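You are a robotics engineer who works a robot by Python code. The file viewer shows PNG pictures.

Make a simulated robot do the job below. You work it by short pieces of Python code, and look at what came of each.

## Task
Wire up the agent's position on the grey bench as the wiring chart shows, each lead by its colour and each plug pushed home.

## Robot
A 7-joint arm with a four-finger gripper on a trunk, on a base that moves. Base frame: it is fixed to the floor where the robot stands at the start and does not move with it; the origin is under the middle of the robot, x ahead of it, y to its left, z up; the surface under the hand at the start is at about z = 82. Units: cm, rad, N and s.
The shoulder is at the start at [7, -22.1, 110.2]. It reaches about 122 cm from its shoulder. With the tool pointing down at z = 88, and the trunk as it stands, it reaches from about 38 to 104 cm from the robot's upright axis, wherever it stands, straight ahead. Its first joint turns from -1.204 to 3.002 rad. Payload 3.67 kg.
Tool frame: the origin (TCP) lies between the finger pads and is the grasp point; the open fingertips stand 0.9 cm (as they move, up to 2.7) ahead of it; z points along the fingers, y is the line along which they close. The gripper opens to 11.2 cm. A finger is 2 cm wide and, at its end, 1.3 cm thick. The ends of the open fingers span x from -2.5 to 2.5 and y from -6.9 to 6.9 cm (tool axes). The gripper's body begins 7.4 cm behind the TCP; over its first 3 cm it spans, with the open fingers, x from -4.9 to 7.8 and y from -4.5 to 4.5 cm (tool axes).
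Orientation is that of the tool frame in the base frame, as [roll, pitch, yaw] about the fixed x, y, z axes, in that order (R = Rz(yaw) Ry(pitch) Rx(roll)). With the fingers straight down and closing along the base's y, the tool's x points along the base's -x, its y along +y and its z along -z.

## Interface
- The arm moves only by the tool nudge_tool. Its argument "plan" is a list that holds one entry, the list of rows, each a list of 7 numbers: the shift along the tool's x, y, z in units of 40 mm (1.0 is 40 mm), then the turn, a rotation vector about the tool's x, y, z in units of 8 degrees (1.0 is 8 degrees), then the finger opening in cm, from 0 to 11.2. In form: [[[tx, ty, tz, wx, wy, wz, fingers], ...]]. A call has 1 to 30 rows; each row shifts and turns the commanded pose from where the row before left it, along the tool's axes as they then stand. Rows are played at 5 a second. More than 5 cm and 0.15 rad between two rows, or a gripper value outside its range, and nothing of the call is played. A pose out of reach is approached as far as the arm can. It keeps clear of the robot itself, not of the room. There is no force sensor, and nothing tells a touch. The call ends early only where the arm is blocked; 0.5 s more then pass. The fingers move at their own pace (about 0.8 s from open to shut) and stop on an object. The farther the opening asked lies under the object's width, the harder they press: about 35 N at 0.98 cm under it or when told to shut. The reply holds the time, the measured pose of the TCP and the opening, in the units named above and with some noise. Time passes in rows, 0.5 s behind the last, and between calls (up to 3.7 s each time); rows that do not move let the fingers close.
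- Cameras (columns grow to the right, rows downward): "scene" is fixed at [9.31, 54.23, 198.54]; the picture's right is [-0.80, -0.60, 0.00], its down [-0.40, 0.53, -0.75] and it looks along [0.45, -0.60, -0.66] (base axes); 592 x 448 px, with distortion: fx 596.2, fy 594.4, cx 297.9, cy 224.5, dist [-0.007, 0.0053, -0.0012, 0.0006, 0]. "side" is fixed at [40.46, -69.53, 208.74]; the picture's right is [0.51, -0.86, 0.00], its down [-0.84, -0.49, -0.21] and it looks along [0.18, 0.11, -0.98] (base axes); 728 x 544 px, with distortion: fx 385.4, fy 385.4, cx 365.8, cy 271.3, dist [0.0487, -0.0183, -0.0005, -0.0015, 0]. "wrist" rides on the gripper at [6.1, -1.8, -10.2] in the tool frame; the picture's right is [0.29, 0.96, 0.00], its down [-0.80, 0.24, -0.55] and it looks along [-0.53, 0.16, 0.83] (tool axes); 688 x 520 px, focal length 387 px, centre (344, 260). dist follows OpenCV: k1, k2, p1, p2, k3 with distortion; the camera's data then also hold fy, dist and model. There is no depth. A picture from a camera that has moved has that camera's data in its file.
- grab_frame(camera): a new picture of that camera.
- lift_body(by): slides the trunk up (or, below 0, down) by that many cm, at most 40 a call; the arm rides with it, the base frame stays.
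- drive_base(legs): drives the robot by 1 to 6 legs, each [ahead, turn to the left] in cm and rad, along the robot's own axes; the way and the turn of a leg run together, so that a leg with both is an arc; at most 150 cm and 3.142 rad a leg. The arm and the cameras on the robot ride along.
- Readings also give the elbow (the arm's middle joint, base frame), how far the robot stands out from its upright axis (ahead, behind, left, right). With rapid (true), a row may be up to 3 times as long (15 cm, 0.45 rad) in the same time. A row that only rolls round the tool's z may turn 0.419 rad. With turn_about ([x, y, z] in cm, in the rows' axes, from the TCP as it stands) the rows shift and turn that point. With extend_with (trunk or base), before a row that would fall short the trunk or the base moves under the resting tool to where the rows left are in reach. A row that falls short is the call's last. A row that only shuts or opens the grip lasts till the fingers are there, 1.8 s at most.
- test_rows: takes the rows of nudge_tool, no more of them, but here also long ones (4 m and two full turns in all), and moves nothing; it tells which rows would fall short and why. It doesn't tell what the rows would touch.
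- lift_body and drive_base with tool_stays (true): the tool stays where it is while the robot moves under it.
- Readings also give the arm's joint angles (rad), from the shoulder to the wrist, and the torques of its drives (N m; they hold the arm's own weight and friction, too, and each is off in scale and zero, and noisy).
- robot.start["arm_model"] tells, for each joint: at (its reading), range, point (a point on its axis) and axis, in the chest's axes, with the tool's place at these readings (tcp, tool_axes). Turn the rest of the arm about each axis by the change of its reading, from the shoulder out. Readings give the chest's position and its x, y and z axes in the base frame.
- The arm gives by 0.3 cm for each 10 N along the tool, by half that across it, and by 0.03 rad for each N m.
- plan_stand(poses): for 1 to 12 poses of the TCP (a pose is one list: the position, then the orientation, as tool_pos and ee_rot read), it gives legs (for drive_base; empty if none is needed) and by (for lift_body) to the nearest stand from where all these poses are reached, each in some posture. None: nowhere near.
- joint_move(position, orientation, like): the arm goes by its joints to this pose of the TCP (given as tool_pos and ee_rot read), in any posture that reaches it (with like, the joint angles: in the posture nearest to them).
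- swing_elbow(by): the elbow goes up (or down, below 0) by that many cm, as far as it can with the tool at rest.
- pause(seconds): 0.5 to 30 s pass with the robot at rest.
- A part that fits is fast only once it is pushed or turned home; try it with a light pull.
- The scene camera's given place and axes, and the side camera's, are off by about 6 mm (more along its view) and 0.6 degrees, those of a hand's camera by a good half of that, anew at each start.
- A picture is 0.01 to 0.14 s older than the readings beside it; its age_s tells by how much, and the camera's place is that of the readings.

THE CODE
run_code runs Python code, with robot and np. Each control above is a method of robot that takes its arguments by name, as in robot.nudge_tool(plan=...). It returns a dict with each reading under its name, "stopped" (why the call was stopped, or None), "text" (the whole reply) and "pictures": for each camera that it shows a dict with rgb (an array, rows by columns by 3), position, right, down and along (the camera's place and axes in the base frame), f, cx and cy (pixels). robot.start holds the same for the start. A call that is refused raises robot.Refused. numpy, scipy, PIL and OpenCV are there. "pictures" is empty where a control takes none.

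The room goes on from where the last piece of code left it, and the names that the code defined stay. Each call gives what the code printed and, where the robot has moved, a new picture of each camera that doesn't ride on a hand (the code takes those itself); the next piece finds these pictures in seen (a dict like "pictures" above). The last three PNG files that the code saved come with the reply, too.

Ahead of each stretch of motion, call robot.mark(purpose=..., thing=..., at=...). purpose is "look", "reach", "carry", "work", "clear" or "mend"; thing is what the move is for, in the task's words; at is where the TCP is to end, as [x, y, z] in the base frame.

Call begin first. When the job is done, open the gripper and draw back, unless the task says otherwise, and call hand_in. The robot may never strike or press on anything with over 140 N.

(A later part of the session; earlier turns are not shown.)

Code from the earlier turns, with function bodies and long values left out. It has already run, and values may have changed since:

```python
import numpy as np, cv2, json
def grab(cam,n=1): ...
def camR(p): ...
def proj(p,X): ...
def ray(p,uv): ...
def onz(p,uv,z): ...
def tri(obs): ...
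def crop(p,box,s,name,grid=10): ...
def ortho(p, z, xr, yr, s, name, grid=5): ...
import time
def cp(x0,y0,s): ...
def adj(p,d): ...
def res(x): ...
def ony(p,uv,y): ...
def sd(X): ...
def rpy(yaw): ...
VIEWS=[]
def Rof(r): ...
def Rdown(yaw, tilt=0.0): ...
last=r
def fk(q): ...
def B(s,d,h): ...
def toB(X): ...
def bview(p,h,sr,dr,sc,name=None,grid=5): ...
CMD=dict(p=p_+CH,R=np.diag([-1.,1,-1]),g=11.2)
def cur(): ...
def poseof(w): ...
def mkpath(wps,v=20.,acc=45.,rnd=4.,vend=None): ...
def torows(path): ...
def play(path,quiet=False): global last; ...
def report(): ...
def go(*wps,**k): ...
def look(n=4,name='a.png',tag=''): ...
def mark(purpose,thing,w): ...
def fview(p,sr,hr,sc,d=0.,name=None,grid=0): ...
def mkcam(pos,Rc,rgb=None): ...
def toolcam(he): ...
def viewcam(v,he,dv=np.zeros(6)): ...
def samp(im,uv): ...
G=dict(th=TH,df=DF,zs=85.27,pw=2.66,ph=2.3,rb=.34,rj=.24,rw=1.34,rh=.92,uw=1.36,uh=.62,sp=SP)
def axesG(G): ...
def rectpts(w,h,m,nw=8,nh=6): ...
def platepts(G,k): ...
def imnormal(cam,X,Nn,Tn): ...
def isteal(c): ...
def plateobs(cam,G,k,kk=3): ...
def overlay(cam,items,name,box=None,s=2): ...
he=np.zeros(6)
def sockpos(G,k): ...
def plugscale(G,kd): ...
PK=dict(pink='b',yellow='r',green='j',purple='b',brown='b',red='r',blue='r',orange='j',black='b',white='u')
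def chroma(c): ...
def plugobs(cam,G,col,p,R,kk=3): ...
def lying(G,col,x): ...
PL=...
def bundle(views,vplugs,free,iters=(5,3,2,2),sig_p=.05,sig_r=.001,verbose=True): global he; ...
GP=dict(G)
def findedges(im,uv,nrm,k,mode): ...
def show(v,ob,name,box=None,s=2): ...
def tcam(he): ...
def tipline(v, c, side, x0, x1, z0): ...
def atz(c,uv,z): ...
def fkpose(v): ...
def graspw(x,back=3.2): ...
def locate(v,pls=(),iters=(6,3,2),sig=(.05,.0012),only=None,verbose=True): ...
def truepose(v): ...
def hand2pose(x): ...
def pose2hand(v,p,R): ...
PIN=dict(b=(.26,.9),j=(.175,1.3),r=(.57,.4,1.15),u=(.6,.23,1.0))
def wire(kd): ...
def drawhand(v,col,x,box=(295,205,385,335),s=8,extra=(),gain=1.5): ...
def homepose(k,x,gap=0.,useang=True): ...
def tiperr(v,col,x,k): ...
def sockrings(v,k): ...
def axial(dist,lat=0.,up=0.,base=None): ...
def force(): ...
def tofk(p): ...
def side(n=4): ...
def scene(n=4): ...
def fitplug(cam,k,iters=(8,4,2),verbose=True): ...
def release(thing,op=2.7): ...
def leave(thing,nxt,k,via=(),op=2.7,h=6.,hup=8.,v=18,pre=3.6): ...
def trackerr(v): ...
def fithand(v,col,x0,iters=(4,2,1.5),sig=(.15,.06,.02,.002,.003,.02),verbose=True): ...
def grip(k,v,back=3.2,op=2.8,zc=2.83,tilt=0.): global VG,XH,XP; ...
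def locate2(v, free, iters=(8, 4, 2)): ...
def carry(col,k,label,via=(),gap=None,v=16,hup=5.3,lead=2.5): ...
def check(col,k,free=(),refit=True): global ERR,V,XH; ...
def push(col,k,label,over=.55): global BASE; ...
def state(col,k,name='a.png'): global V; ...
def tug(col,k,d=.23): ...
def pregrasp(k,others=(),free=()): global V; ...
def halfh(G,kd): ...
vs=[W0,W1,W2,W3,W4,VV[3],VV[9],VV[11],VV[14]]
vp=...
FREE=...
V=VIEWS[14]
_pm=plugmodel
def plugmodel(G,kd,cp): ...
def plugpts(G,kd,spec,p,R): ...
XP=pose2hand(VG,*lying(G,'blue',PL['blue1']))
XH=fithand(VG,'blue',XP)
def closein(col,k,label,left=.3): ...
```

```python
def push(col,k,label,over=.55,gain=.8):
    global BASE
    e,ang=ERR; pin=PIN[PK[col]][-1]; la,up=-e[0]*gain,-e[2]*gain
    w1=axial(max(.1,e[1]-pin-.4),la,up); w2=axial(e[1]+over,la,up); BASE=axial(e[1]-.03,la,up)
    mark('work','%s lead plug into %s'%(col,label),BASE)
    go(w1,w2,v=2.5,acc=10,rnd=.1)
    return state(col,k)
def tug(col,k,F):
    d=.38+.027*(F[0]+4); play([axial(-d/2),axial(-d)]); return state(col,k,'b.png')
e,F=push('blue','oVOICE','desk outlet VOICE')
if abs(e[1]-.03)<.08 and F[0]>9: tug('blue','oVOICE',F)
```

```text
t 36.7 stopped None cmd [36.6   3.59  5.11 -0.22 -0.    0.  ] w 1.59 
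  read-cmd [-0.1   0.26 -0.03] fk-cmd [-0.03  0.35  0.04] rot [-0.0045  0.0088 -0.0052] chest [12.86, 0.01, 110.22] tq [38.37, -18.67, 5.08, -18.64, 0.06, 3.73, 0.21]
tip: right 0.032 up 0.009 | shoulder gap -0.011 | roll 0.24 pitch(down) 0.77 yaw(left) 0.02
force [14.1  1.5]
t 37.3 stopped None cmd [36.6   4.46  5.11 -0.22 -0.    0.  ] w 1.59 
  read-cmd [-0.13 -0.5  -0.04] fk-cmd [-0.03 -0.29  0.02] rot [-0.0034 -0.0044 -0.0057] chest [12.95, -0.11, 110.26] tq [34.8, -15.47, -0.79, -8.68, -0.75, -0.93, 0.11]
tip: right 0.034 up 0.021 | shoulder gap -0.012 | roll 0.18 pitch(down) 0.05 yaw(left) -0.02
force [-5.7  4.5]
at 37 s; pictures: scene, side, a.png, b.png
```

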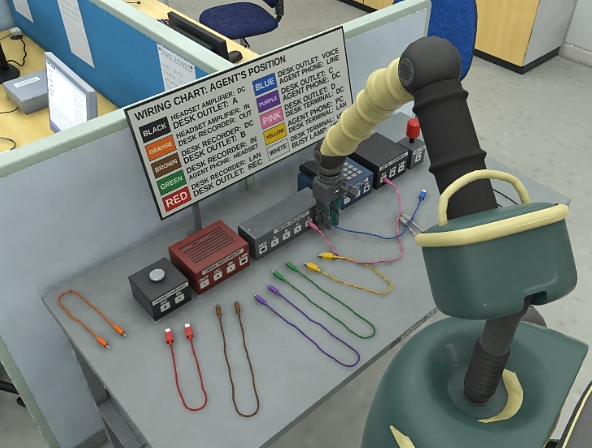

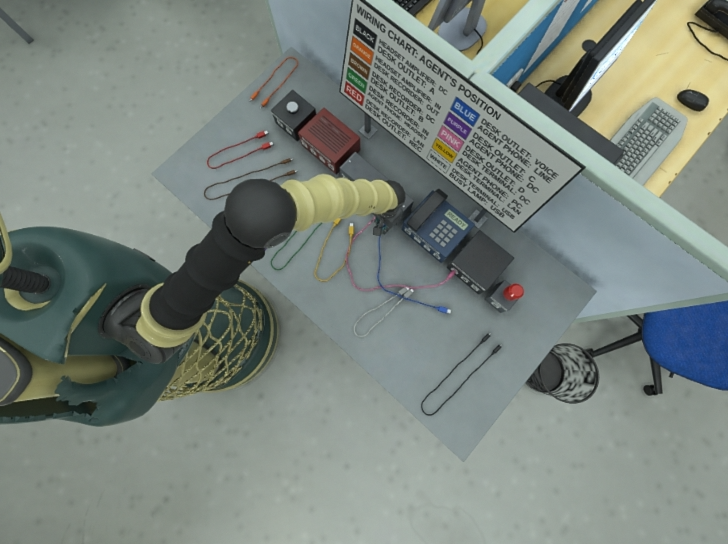

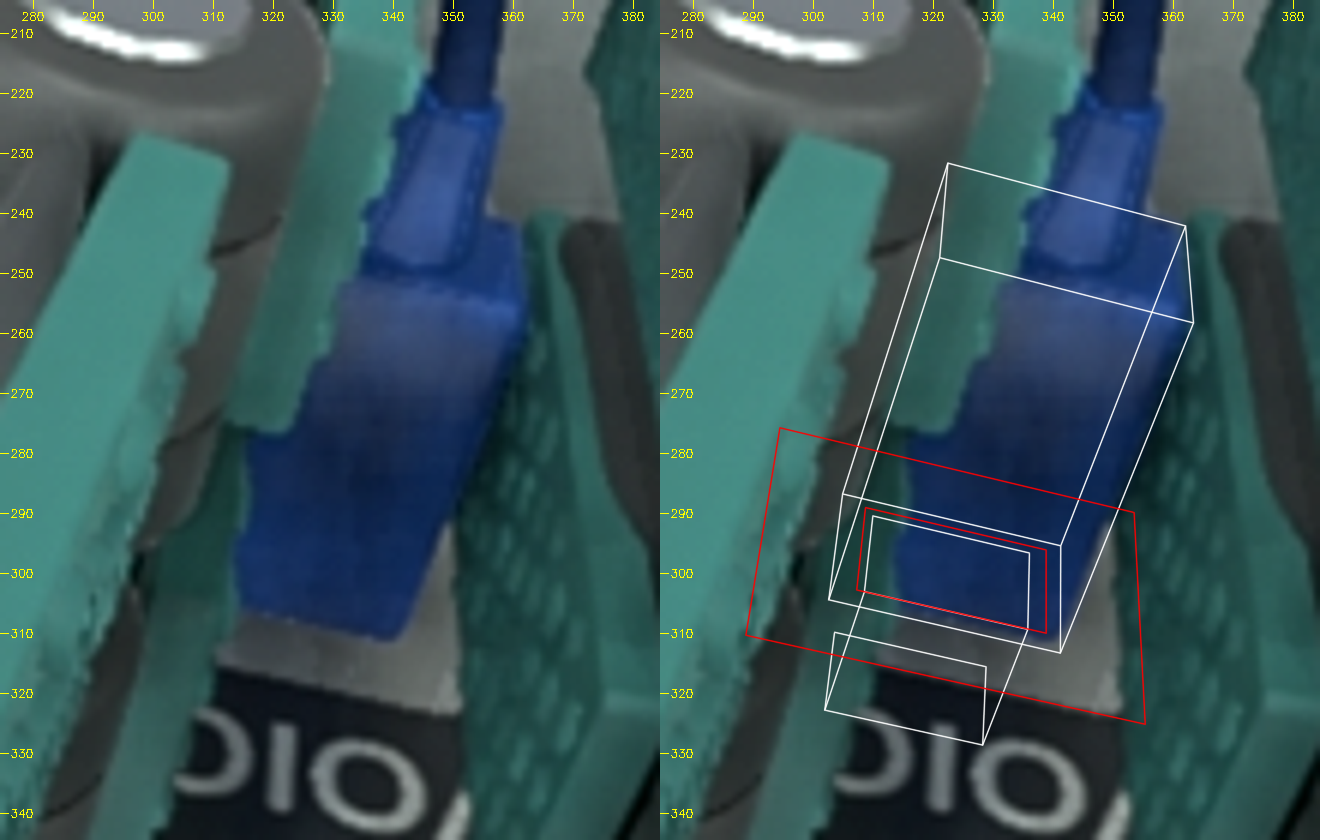

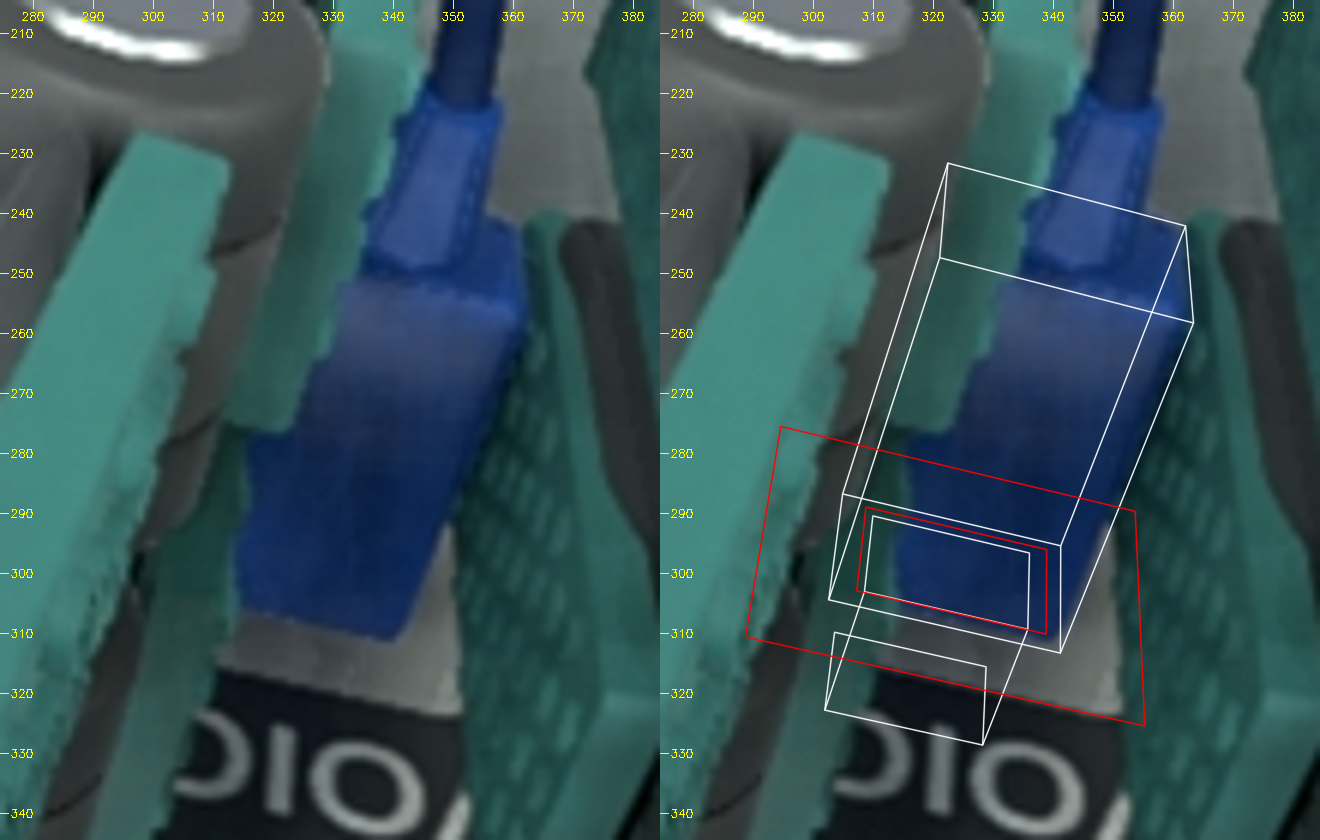

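```python
DS=side(); bview(DS,.55,(38,82),(2,30),32,'a.png',1);
```

```text
at 37 s; pictures: a.png
```

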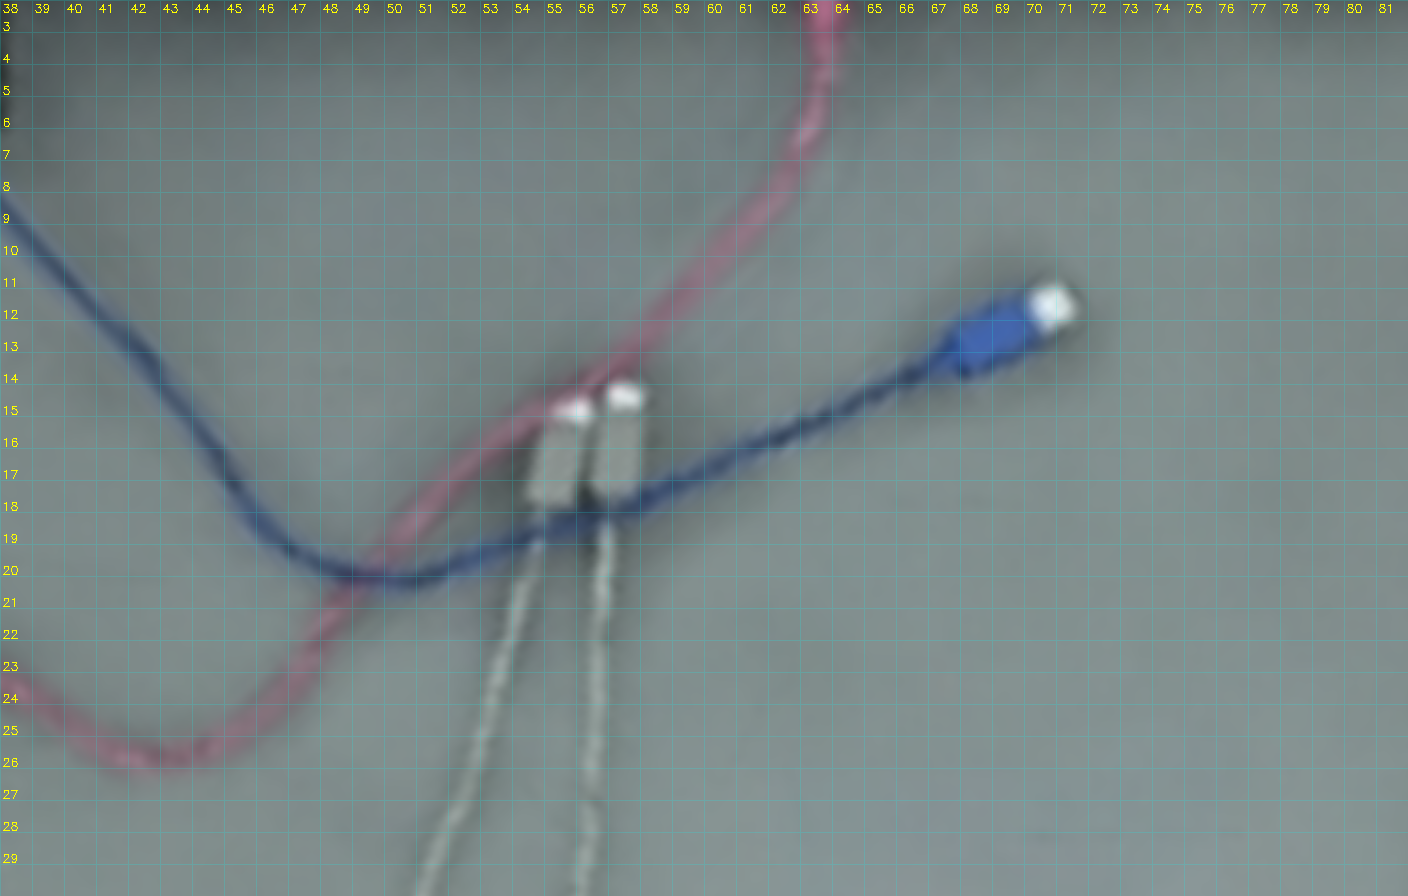

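```python
PL['blue2']=[70.2,12.0,-65]; fitplug(DS,'blue2',(2,1.5))
leave('blue lead plug in VOICE','second blue lead plug','blue2',via=[[46,10.5,9.5,-15,0,3.2]],op=2.9)
pregrasp('blue2',free=['sl'])
```

```text
blue2 [ 70.2   11.74 -59.06] was [ 70.2  12.  -65. ] n 46 rms px 0.19
t 40.8 stopped None cmd [ 67.45  13.38   6.   -59.06  -0.     3.6 ] w 3.65 
  read-cmd [-0.02 -0.17  0.02] fk-cmd [0.01 0.03 0.14] rot [ 0.0012 -0.0009  0.0018] chest [12.91, -0.13, 110.27] tq [28.03, -31.08, -1.07, -11.79, -0.12, 0.2, 0.16]
Traceback (most recent call last):
  File "code42", line 4, in <module>
    pregrasp('blue2',free=['sl'])
    ~~~~~~~~^^^^^^^^^^^^^^^^^^^^^
  File "code33", line 5, in pregrasp
    if free: locate2(V,list(free))
             ~~~~~~~^^^^^^^^^^^^^^
  File "code30", line 15, in locate2
    s=least_squares(f,np.r_[v['dv'],0*g0],x_scale=sg); v['dv']=s.x[:6]; G.update(zip(free,g0+s.x[6:]))
  File "code30", line 13, in f
    r=np.concatenate([(((proj(c,platepts(g,k)[0])-uv)*nr).sum(1))[ok] for k,ok,uv,nr in o])/.5
      ~~~~~~~~~~~~~~^^^^^^^^^^^^^^^^^^^^^^^^^^^^^^^^^^^^^^^^^^^^^^^^^^^^^^^^^^^^^^^^^^^^^^^
ValueError: need at least one array to concatenate
at 41 s; pictures: scene, side
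```

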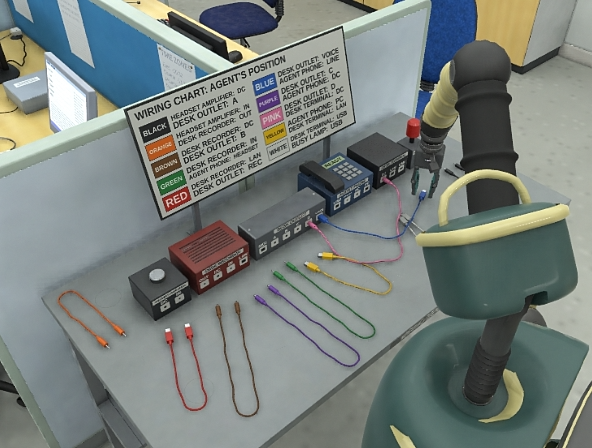

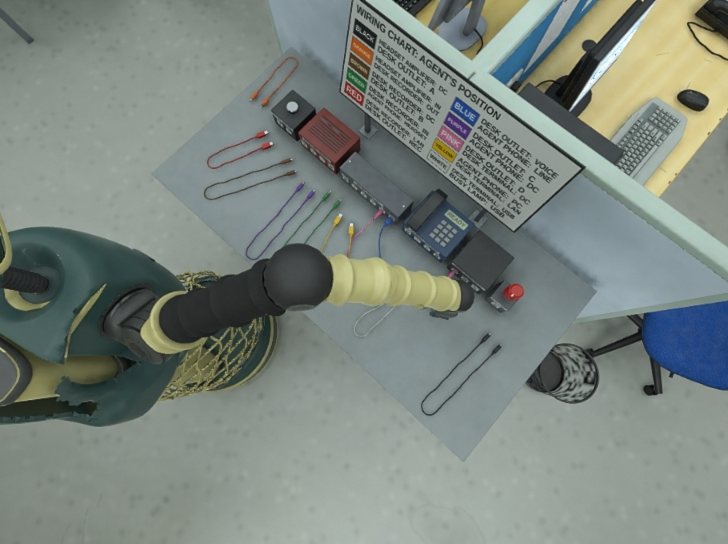

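```python
def pregrasp(k,others=(),plates=True):
    global V
    V=look(6,None); V['dv']=np.array([0,0,-.05,0,0,0.])
    ob=([],[])
    if plates:
        ob=locate(V,sig=(.06,.0012))
        if sum(q[1].sum() for q in ob[0])<35: V['dv']=np.array([0,0,-.05,0,0,0.]); print('few plates: arm pose used')
    c=viewcam(V,he,V['dv']); o=[fitplug(c,j) for j in (k,*others)]; show(V,(ob[0],o),'a.png')
pregrasp('blue2')
```

```text
locate dv(s,d,h) [-0.001  0.028 -0.041] [-0.      0.0002  0.    ] rms px 0.11 [('tDC', 10)]
few plates: arm pose used
blue2 [ 70.39  11.81 -64.12] was [ 70.2   11.74 -59.06] n 47 rms px 0.15
at 41 s; pictures: a.png
```

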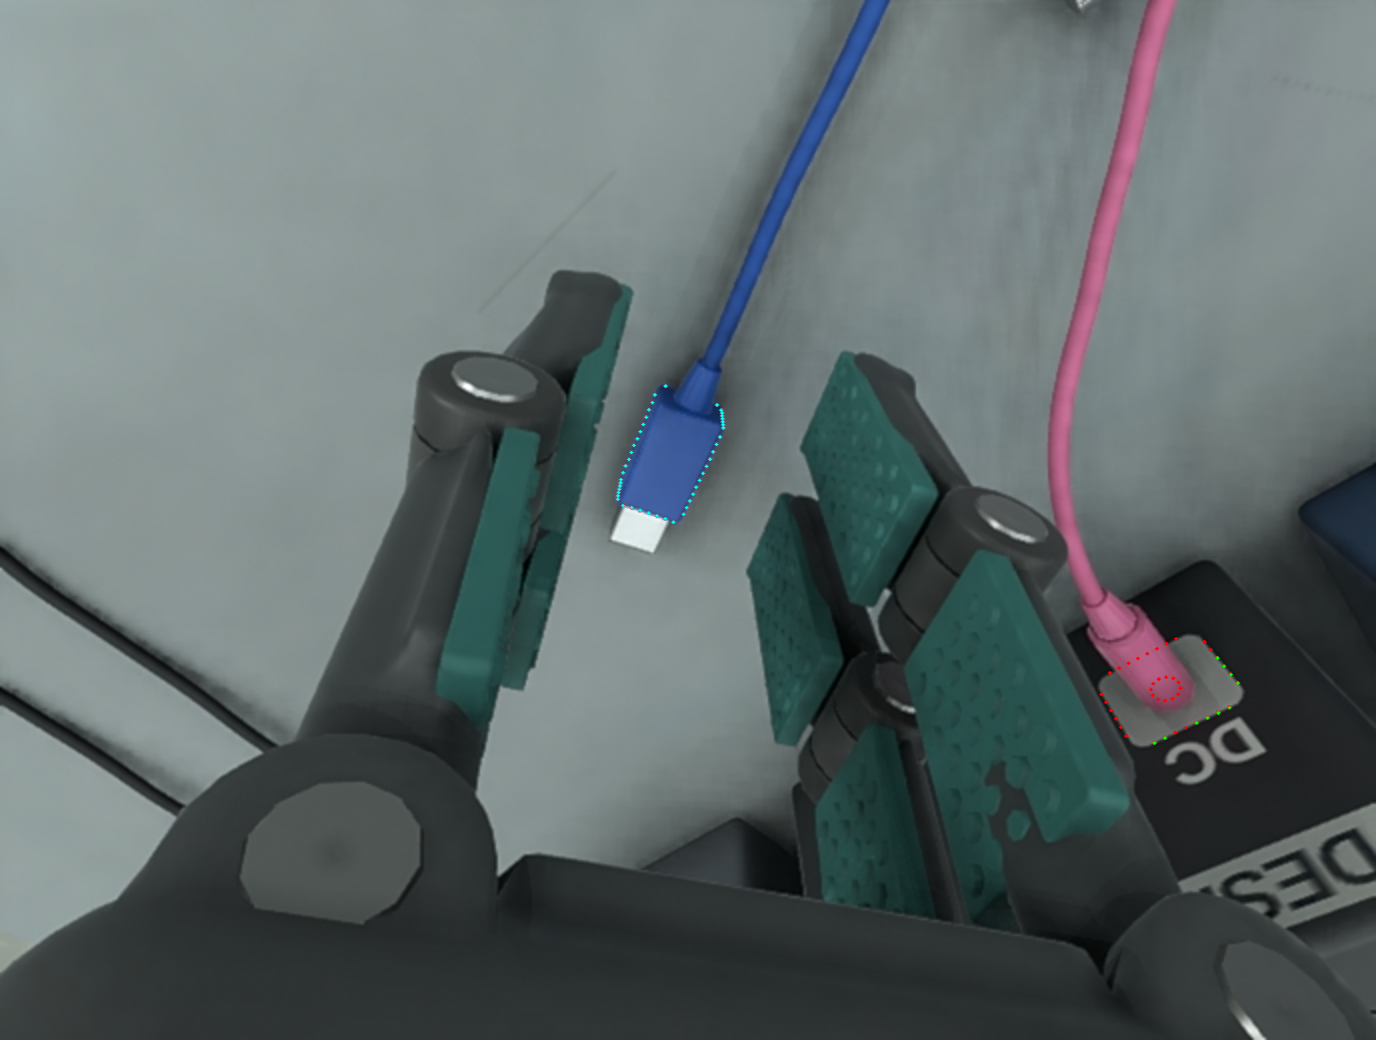

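```python
grip('blue2',V,back=3.2,op=3.0,zc=2.83)
assert 1.45<last['gripper_width']<1.8
carry('blue','pLINE','agent phone LINE',via=[[56,17,21,-35,0,0],[44.5,13,14,-5,0,0]],hup=15,v=19)
check('blue','pLINE')
```

```text
t 42.6 stopped None cmd [ 67.5   13.19   2.54 -64.12  -0.     0.  ] w 1.64 
  read-cmd [ 0.01 -0.2  -0.  ] fk-cmd [-0.08  0.    0.16] rot [ 0.0027  0.0003 -0.0004] chest [12.92, -0.16, 110.26] tq [29.72, -29.36, -0.49, -11.09, -0.13, 0.23, -0.02]
as it lay [-3.285e+00 -4.700e-02  2.300e+00  3.000e-03 -0.000e+00 -0.000e+00] tcp over bench 2.853
in hand [-3.221e+00  2.300e-02  2.297e+00  0.000e+00 -1.000e-03  5.000e-03] prior [-3.285  0.     2.3    0.    -0.     0.   ] n 20 rms px 0.24
Traceback (most recent call last):
  File "code44", line 4, in <module>
    carry('blue','pLINE','agent phone LINE',via=[[56,17,21,-35,0,0],[44.5,13,14,-5,0,0]],hup=15,v=19)
    ~~~~~^^^^^^^^^^^^^^^^^^^^^^^^^^^^^^^^^^^^^^^^^^^^^^^^^^^^^^^^^^^^^^^^^^^^^^^^^^^^^^^^^^^^^^^^^^^^
  File "code30", line 25, in carry
    play(path)
    ~~~~^^^^^^
  File "code10", line 40, in play
    assert np.linalg.norm(row[:3])*4<5 and np.linalg.norm(row[3:6])*np.radians(8)<(.15 if np.linalg.norm(row[3:5])>1e-6 or np.linalg.norm(row[:3])>1e-6 else .419),row
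           ^^^^^^^^^^^^^^^^^^^^^^^^^^^^^^^^^^^^^^^^^^^^^^^^^^^^^^^^^^^^^^^^^^^^^^^^^^^^^^^^^^^^^^^^^^^^^^^^^^^^^^^^^^^^^^^^^^^^^^^^^^^^^^^^^^^^^^^^^^^^^^^^^^^^^^^
AssertionError: [0.7265136357104347, 0.4749803979021718, -0.2528608451420169, 0.0, 0.0, -1.0848954067796575, 0.0]
at 43 s; pictures: scene, side
```

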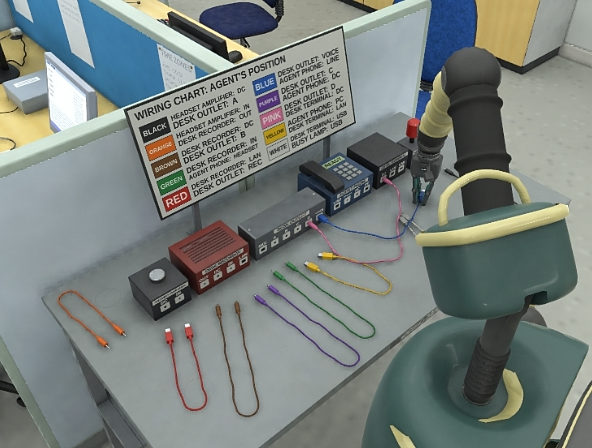

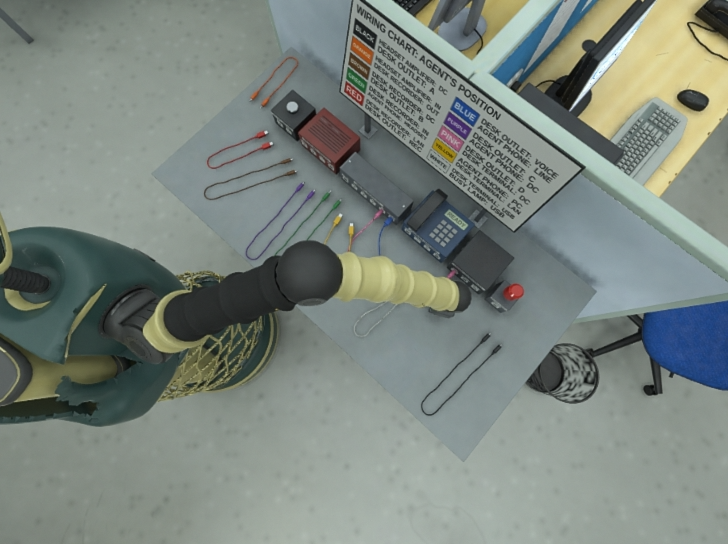

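```python
def mkpath(wps,v=20.,acc=45.,rnd=4.):
    Wp_=np.array([cur()]+[list(w) for w in wps],float); kr=max(.3,v*.2/8.)
    def L(a,b): return max(np.linalg.norm(b[:3]-a[:3]),np.hypot(b[3]-a[3],b[4]-a[4])*kr,1e-6)
    pts=[Wp_[0]]
    rr=rnd if np.ndim(rnd) else [rnd]*len(Wp_)
    for i in range(1,len(Wp_)-1):
        a,b,c=Wp_[i-1:i+2]; la,lc=L(a,b),L(b,c)
        fa_=min(rr[i-1]/la,.5 if i>1 else .9); fc_=min(rr[i-1]/lc,.5 if i<len(Wp_)-2 else .9)
        A_=b+(a-b)*fa_; C_=b+(c-b)*fc_
        for t in np.linspace(0,1,15): pts.append((1-t)**2*A_+2*t*(1-t)*b+t*t*C_)
    pts.append(Wp_[-1]); pts=np.array(pts)
    sl_=np.r_[0,np.cumsum([L(a,b) for a,b in zip(pts[:-1],pts[1:])])]; Lt=sl_[-1]
    u=np.linspace(0,Lt,2001); um=(u[1:]+u[:-1])/2
    sp=np.minimum(v,np.minimum(np.sqrt(2*acc*um),np.sqrt(2*acc*.6*(Lt-um))))
    tt=np.r_[0,np.cumsum(np.diff(u)/sp)]; n=max(1,int(np.ceil(tt[-1]/.2)))
    uu=np.interp(np.arange(1,n+1)/n*tt[-1],tt,u)
    return np.stack([np.interp(uu,sl_,pts[:,k]) for k in range(6)],1)
carry('blue','pLINE','agent phone LINE',via=[[56,17,21,-35,0,0],[44.5,13,14,-5,0,0]],hup=15,v=19)
check('blue','pLINE')
```

```text
t 46.5 stopped None cmd [43.68  5.94  5.2  -0.22 -0.    0.  ] w 1.6 
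  read-cmd [-0.1  -0.26  0.05] fk-cmd [ 0.02 -0.18  0.15] rot [-0.0007  0.0015  0.0007] chest [12.91, -0.13, 110.3] tq [34.46, -21.48, 2.64, -10.39, 0.01, 0.28, 0.02]
locate dv(s,d,h) [0.025 0.047 0.013] [-0.001   0.0006  0.0008] rms px 0.19 [('oB', 17), ('oC', 40), ('oD', 9), ('pHEAD', 17), ('pDC', 40), ('pPC', 16)]
in hand [-3.239e+00  2.600e-02  2.293e+00  0.000e+00 -1.000e-03 -0.000e+00] prior [-3.221e+00  2.300e-02  2.297e+00  0.000e+00 -1.000e-03  5.000e-03] n 21 rms px 0.27
tip: right 0.039 up 0.122 | shoulder gap 1.856 | roll -0.02 pitch(down) 0.06 yaw(left) -0.01
force [ 0.3 -0.9]
at 47 s; pictures: scene, side, a.png, b.png
```

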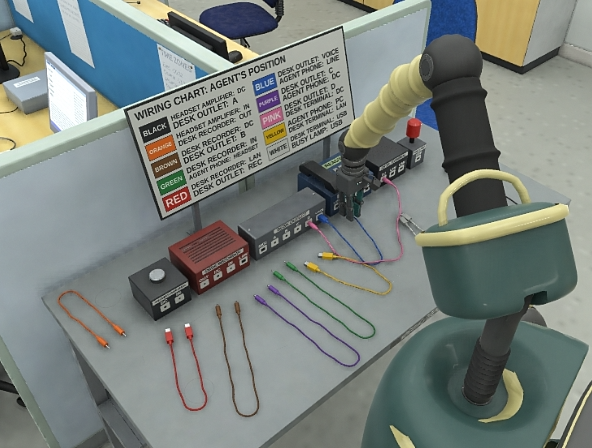

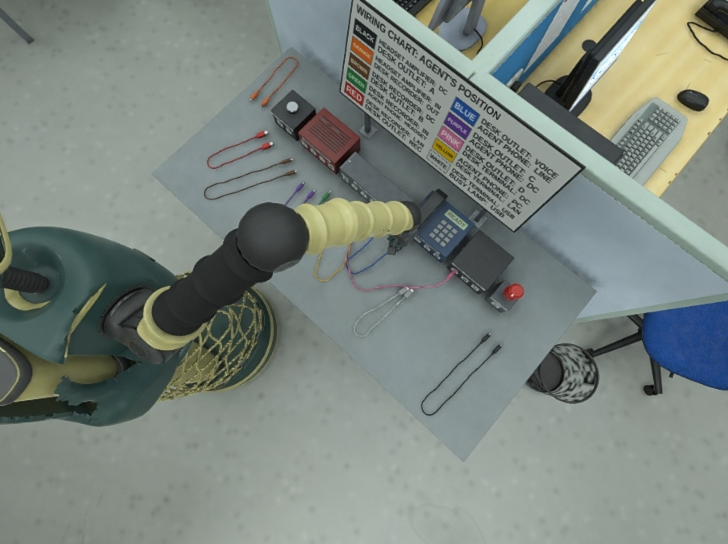

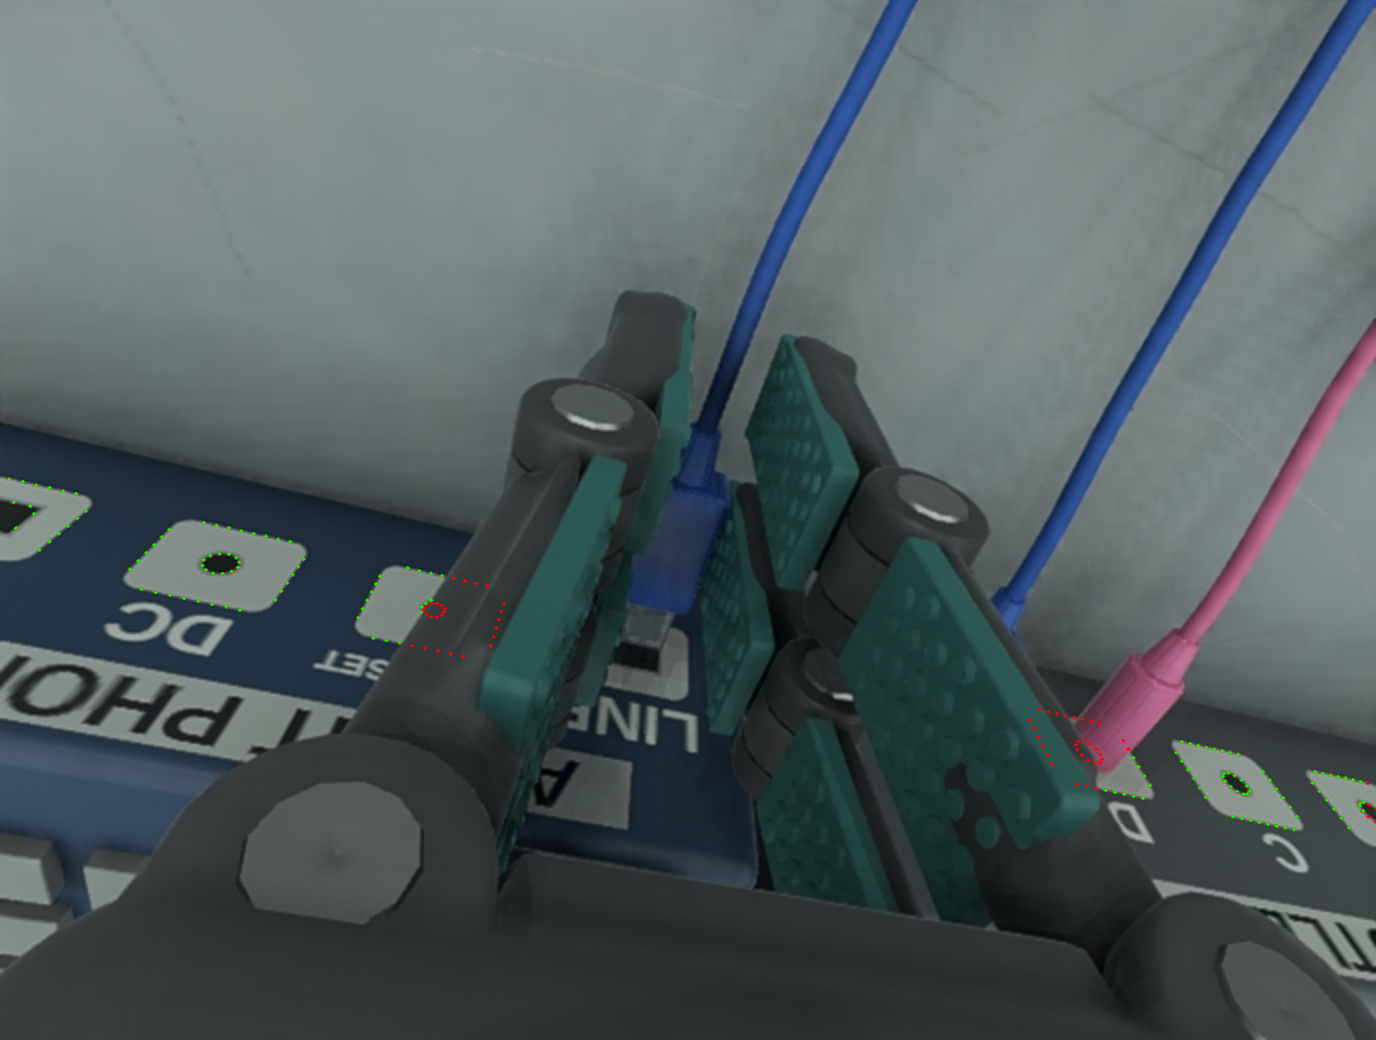

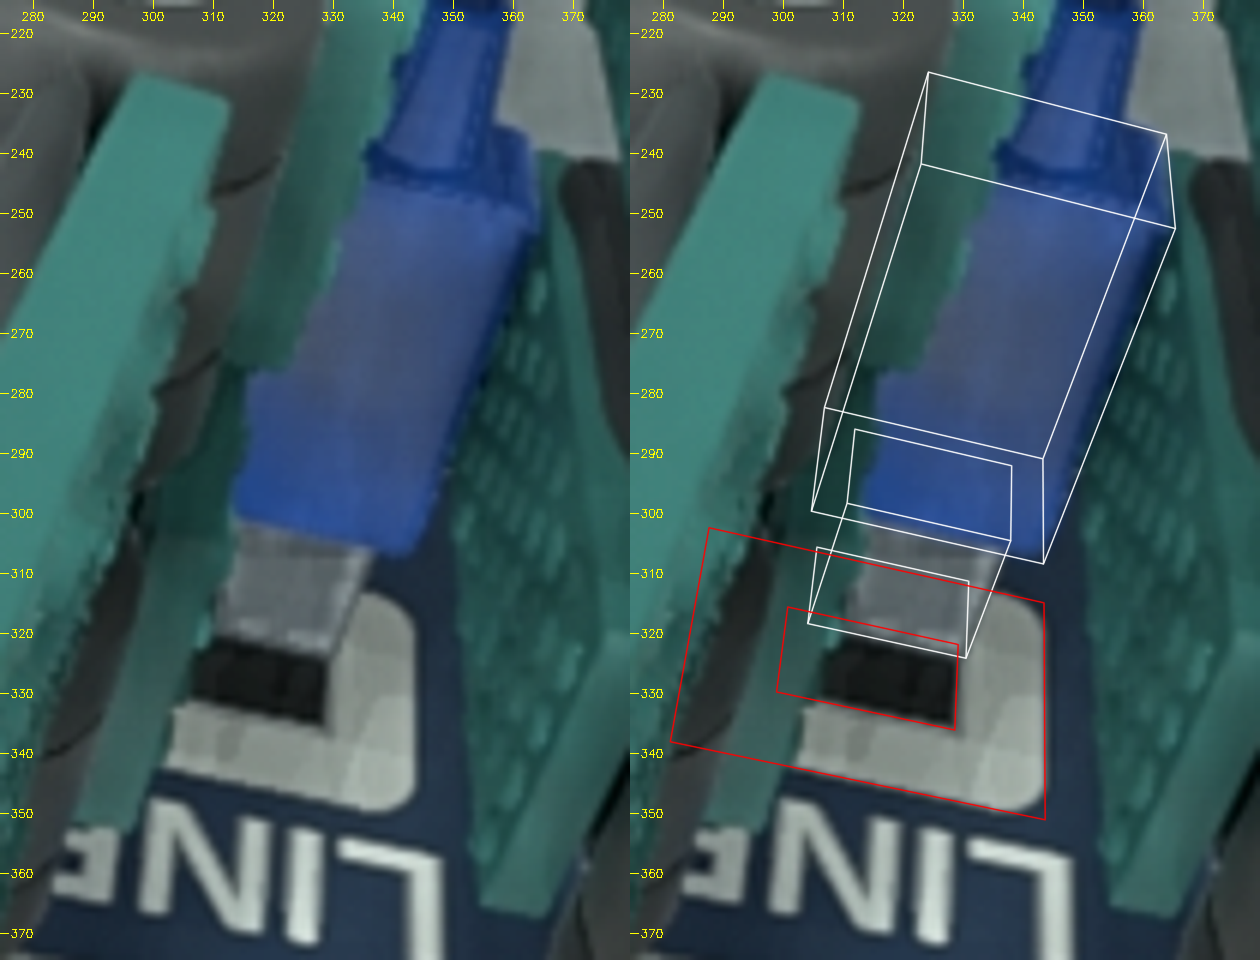

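```python
XH2=fithand(V,'blue',np.r_[XH[:2],2.245,XH[3:]],sig=(.15,.06,.001,.002,.003,.02)); XH=XH2
ERR=tiperr(V,'blue',XH,'pLINE')
e,F=push('blue','pLINE','agent phone LINE',gain=.9)
if abs(e[1]-.02)<.09 and F[0]>9: tug('blue','pLINE',F)
```

```text
in hand [-3.204e+00  1.500e-02  2.245e+00  0.000e+00 -1.000e-03  1.000e-03] prior [-3.239e+00  2.600e-02  2.245e+00  0.000e+00 -1.000e-03 -0.000e+00] n 20 rms px 0.24
tip: right 0.049 up 0.170 | shoulder gap 1.892 | roll -0.02 pitch(down) 0.05 yaw(left) 0.05
t 48.1 stopped None cmd [43.65  3.5   5.04 -0.22 -0.    0.  ] w 1.6 
  read-cmd [ 0.07  0.24 -0.01] fk-cmd [-0.07  0.21  0.07] rot [-0.0006  0.0084  0.0016] chest [12.73, 0.04, 110.24] tq [36.23, -23.72, 8.6, -15.83, 0.66, 2.88, 0.06]
tip: right -0.010 up -0.007 | shoulder gap -0.011 | roll 0.04 pitch(down) 0.45 yaw(left) 0.01
force [11.7 -2.7]
t 48.7 stopped None cmd [43.65  4.3   5.04 -0.22 -0.    0.  ] w 1.6 
  read-cmd [ 0.07 -0.53 -0.06] fk-cmd [ 0.1  -0.41  0.2 ] rot [ 0.0039 -0.0084  0.003 ] chest [12.94, -0.15, 110.25] tq [32.18, -18.71, 2.07, -6.04, -0.11, -1.56, -0.05]
tip: right -0.014 up 0.007 | shoulder gap -0.005 | roll -0.15 pitch(down) -0.40 yaw(left) -0.10
force [-7.2 -2.1]
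at 49 s; pictures: scene, side, a.png, b.png
```

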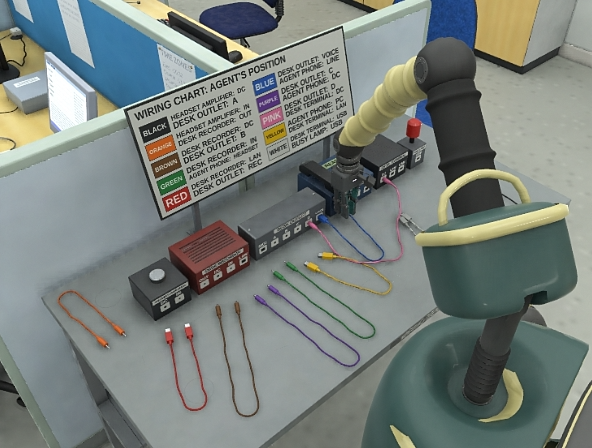

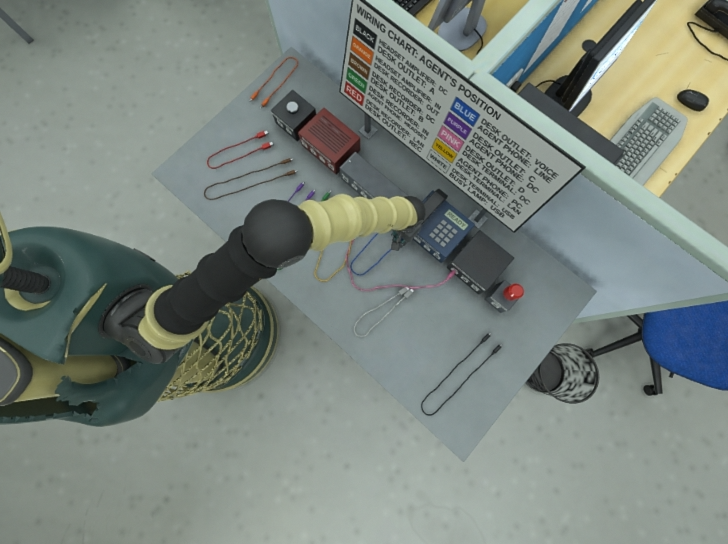

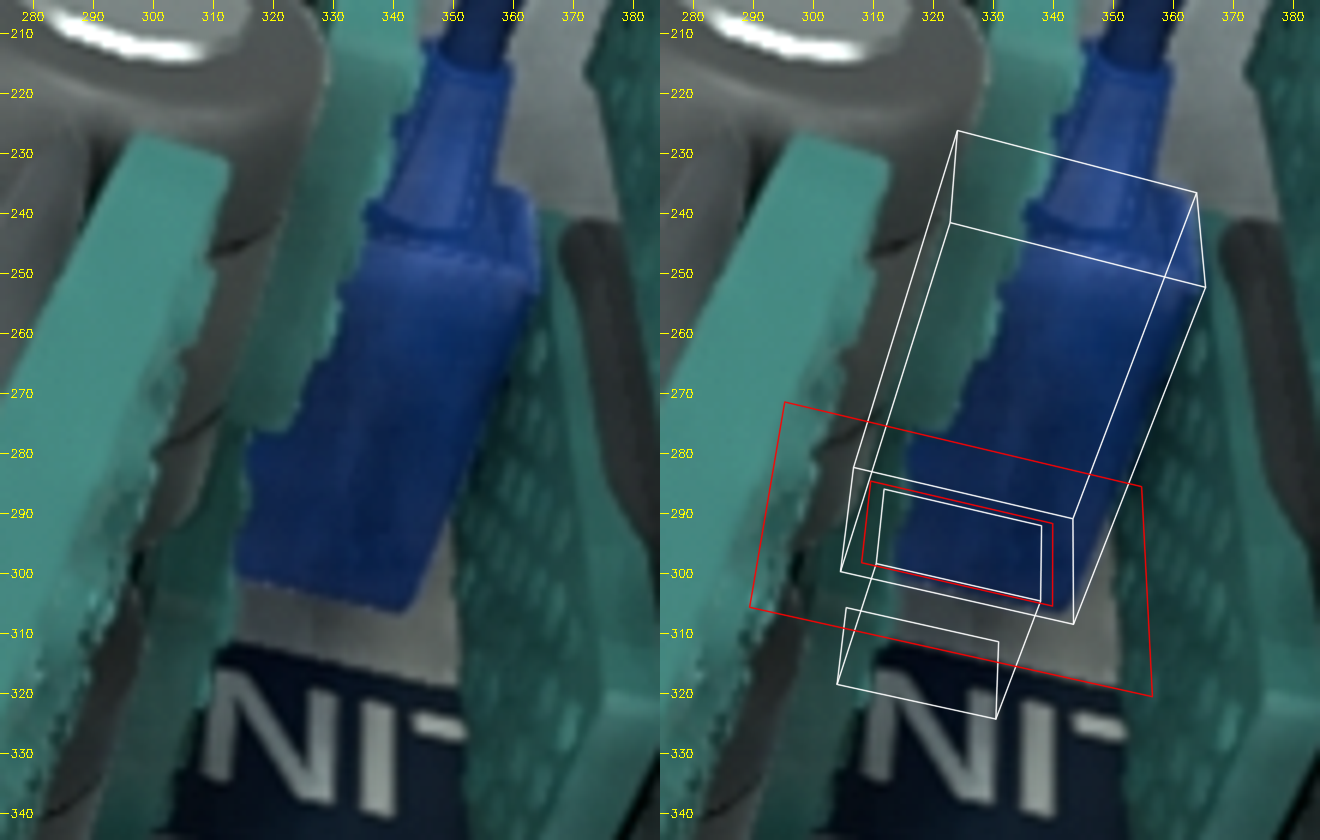

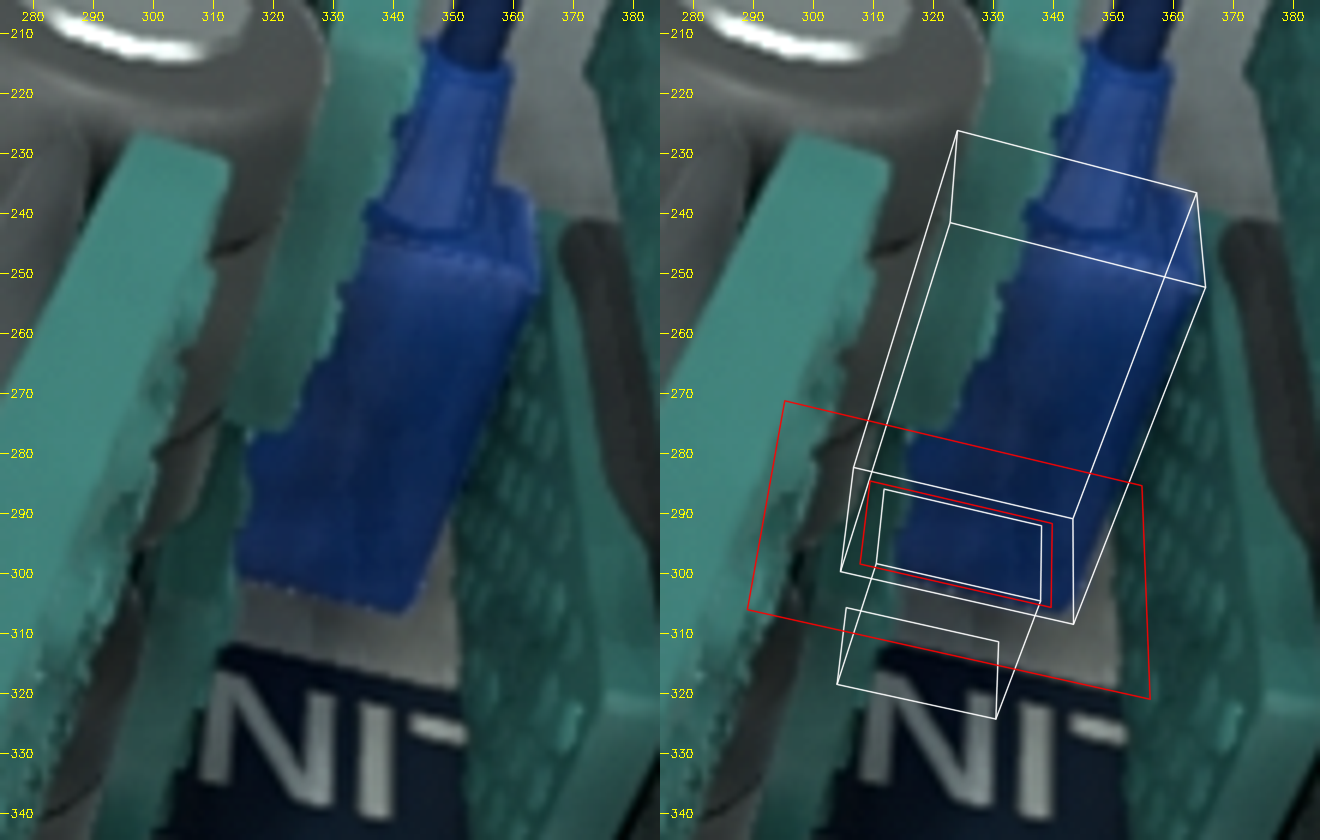

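```python
DS=side(8); bview(DS,.7,(46,68),(8,28),50,'a.png',1); SS=scene(8); bview(SS,.5,(15,68),(0,36),26,'b.png',1);
```

```text
at 49 s; pictures: a.png, b.png
```

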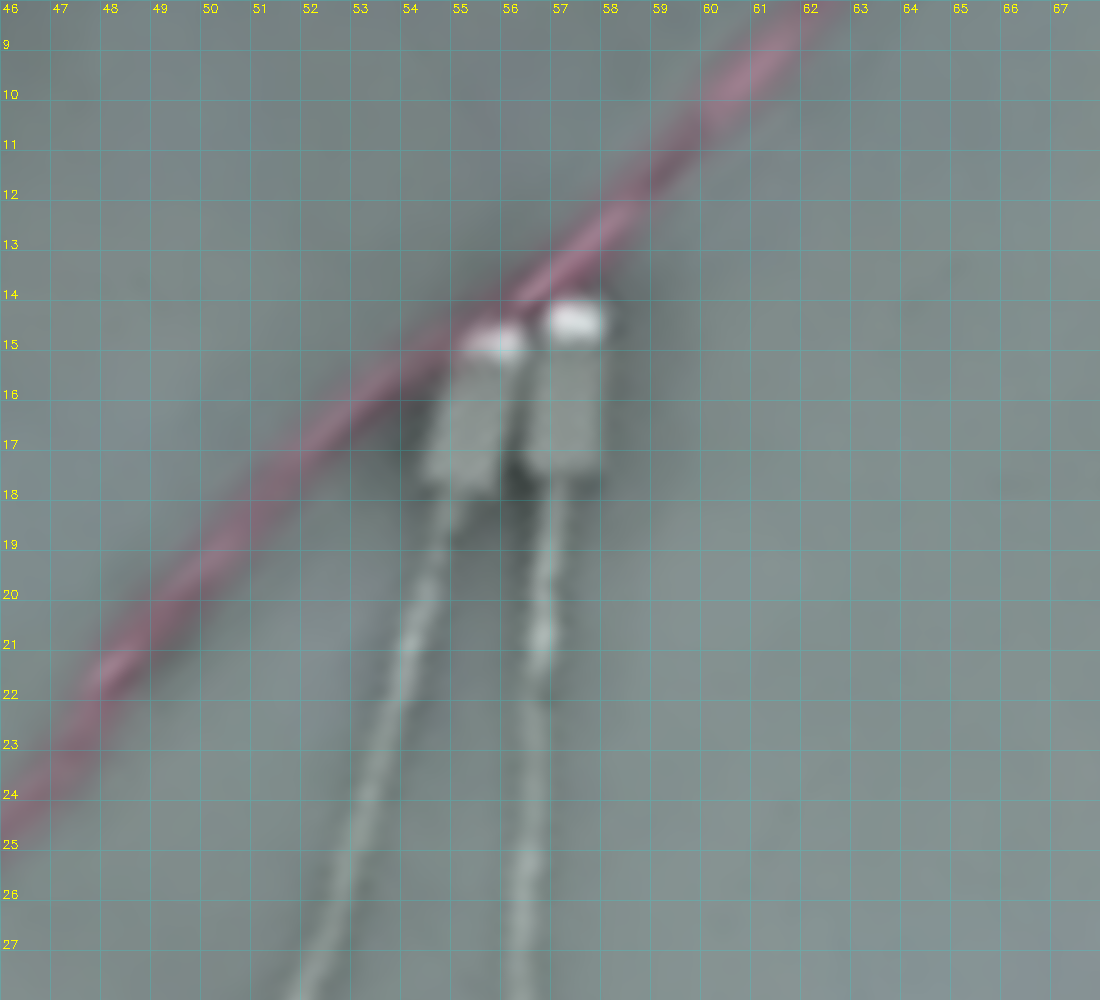

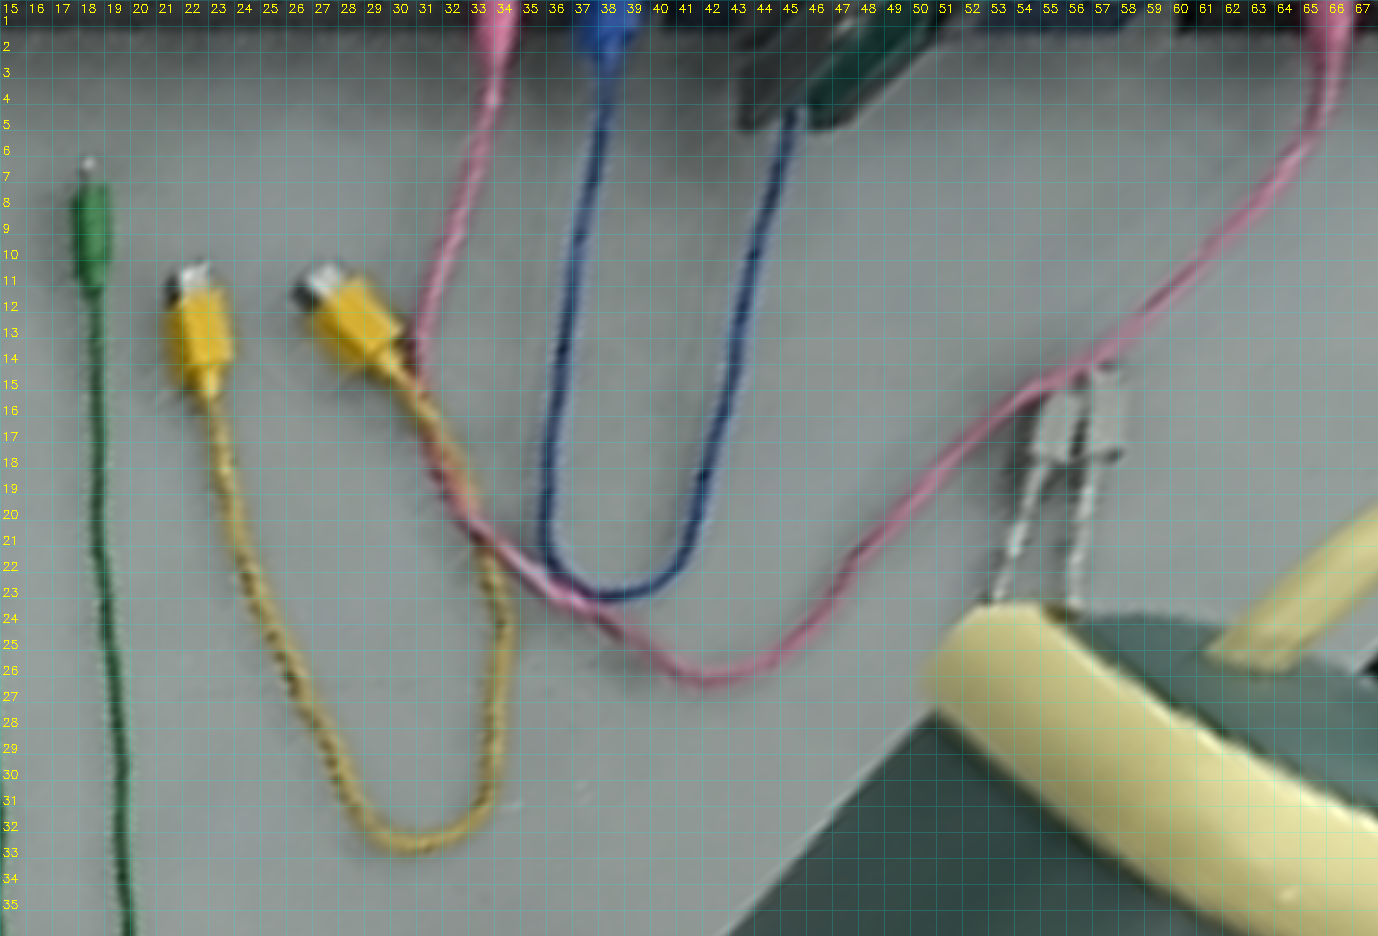

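```python
def depart(wps,op,v=18,rnd=None,hup=9.):
    w=axial(.25); w[5]=op; up=w.copy(); up[2]=hup; up[1]+=.6
    old=dict(CMD); CMD['p'],CMD['R']=poseof(w); CMD['g']=op
    path=mkpath([up,*wps],v=v,rnd=rnd or [1.5]+[6]*len(wps)); CMD.update(old)
    return np.vstack([w,w,path])
tgt=[53.75,22.6,5.0,-16.7,0,1.3]
path=depart([[51.5,19.5,8.6,-13,0,1.8],tgt],2.9)
mark('mend','white lead cord, to part its two plugs',tgt)
play(path); V=look(4,'a.png'); V['dv']=np.array([0,0,-.05,0,0,0.])
bview(viewcam(V,he,V['dv']),.3,(47,62),(12,30),50,'b.png',1); print(trackerr(V))
```

```text
t 51.5 stopped None cmd [ 53.75  22.6    5.   -16.7   -0.     1.3 ] w 1.36 
  read-cmd [ 0.14 -0.12 -0.06] fk-cmd [0.07 0.01 0.14] rot [ 0.0037  0.0011 -0.0035] chest [12.9, -0.08, 110.24] tq [21.43, -28.47, 1.82, -9.59, -0.25, 0.16, -0.14]
[0.06726446 0.01298208 0.09411442]
at 52 s; pictures: scene, side, a.png, b.png
```

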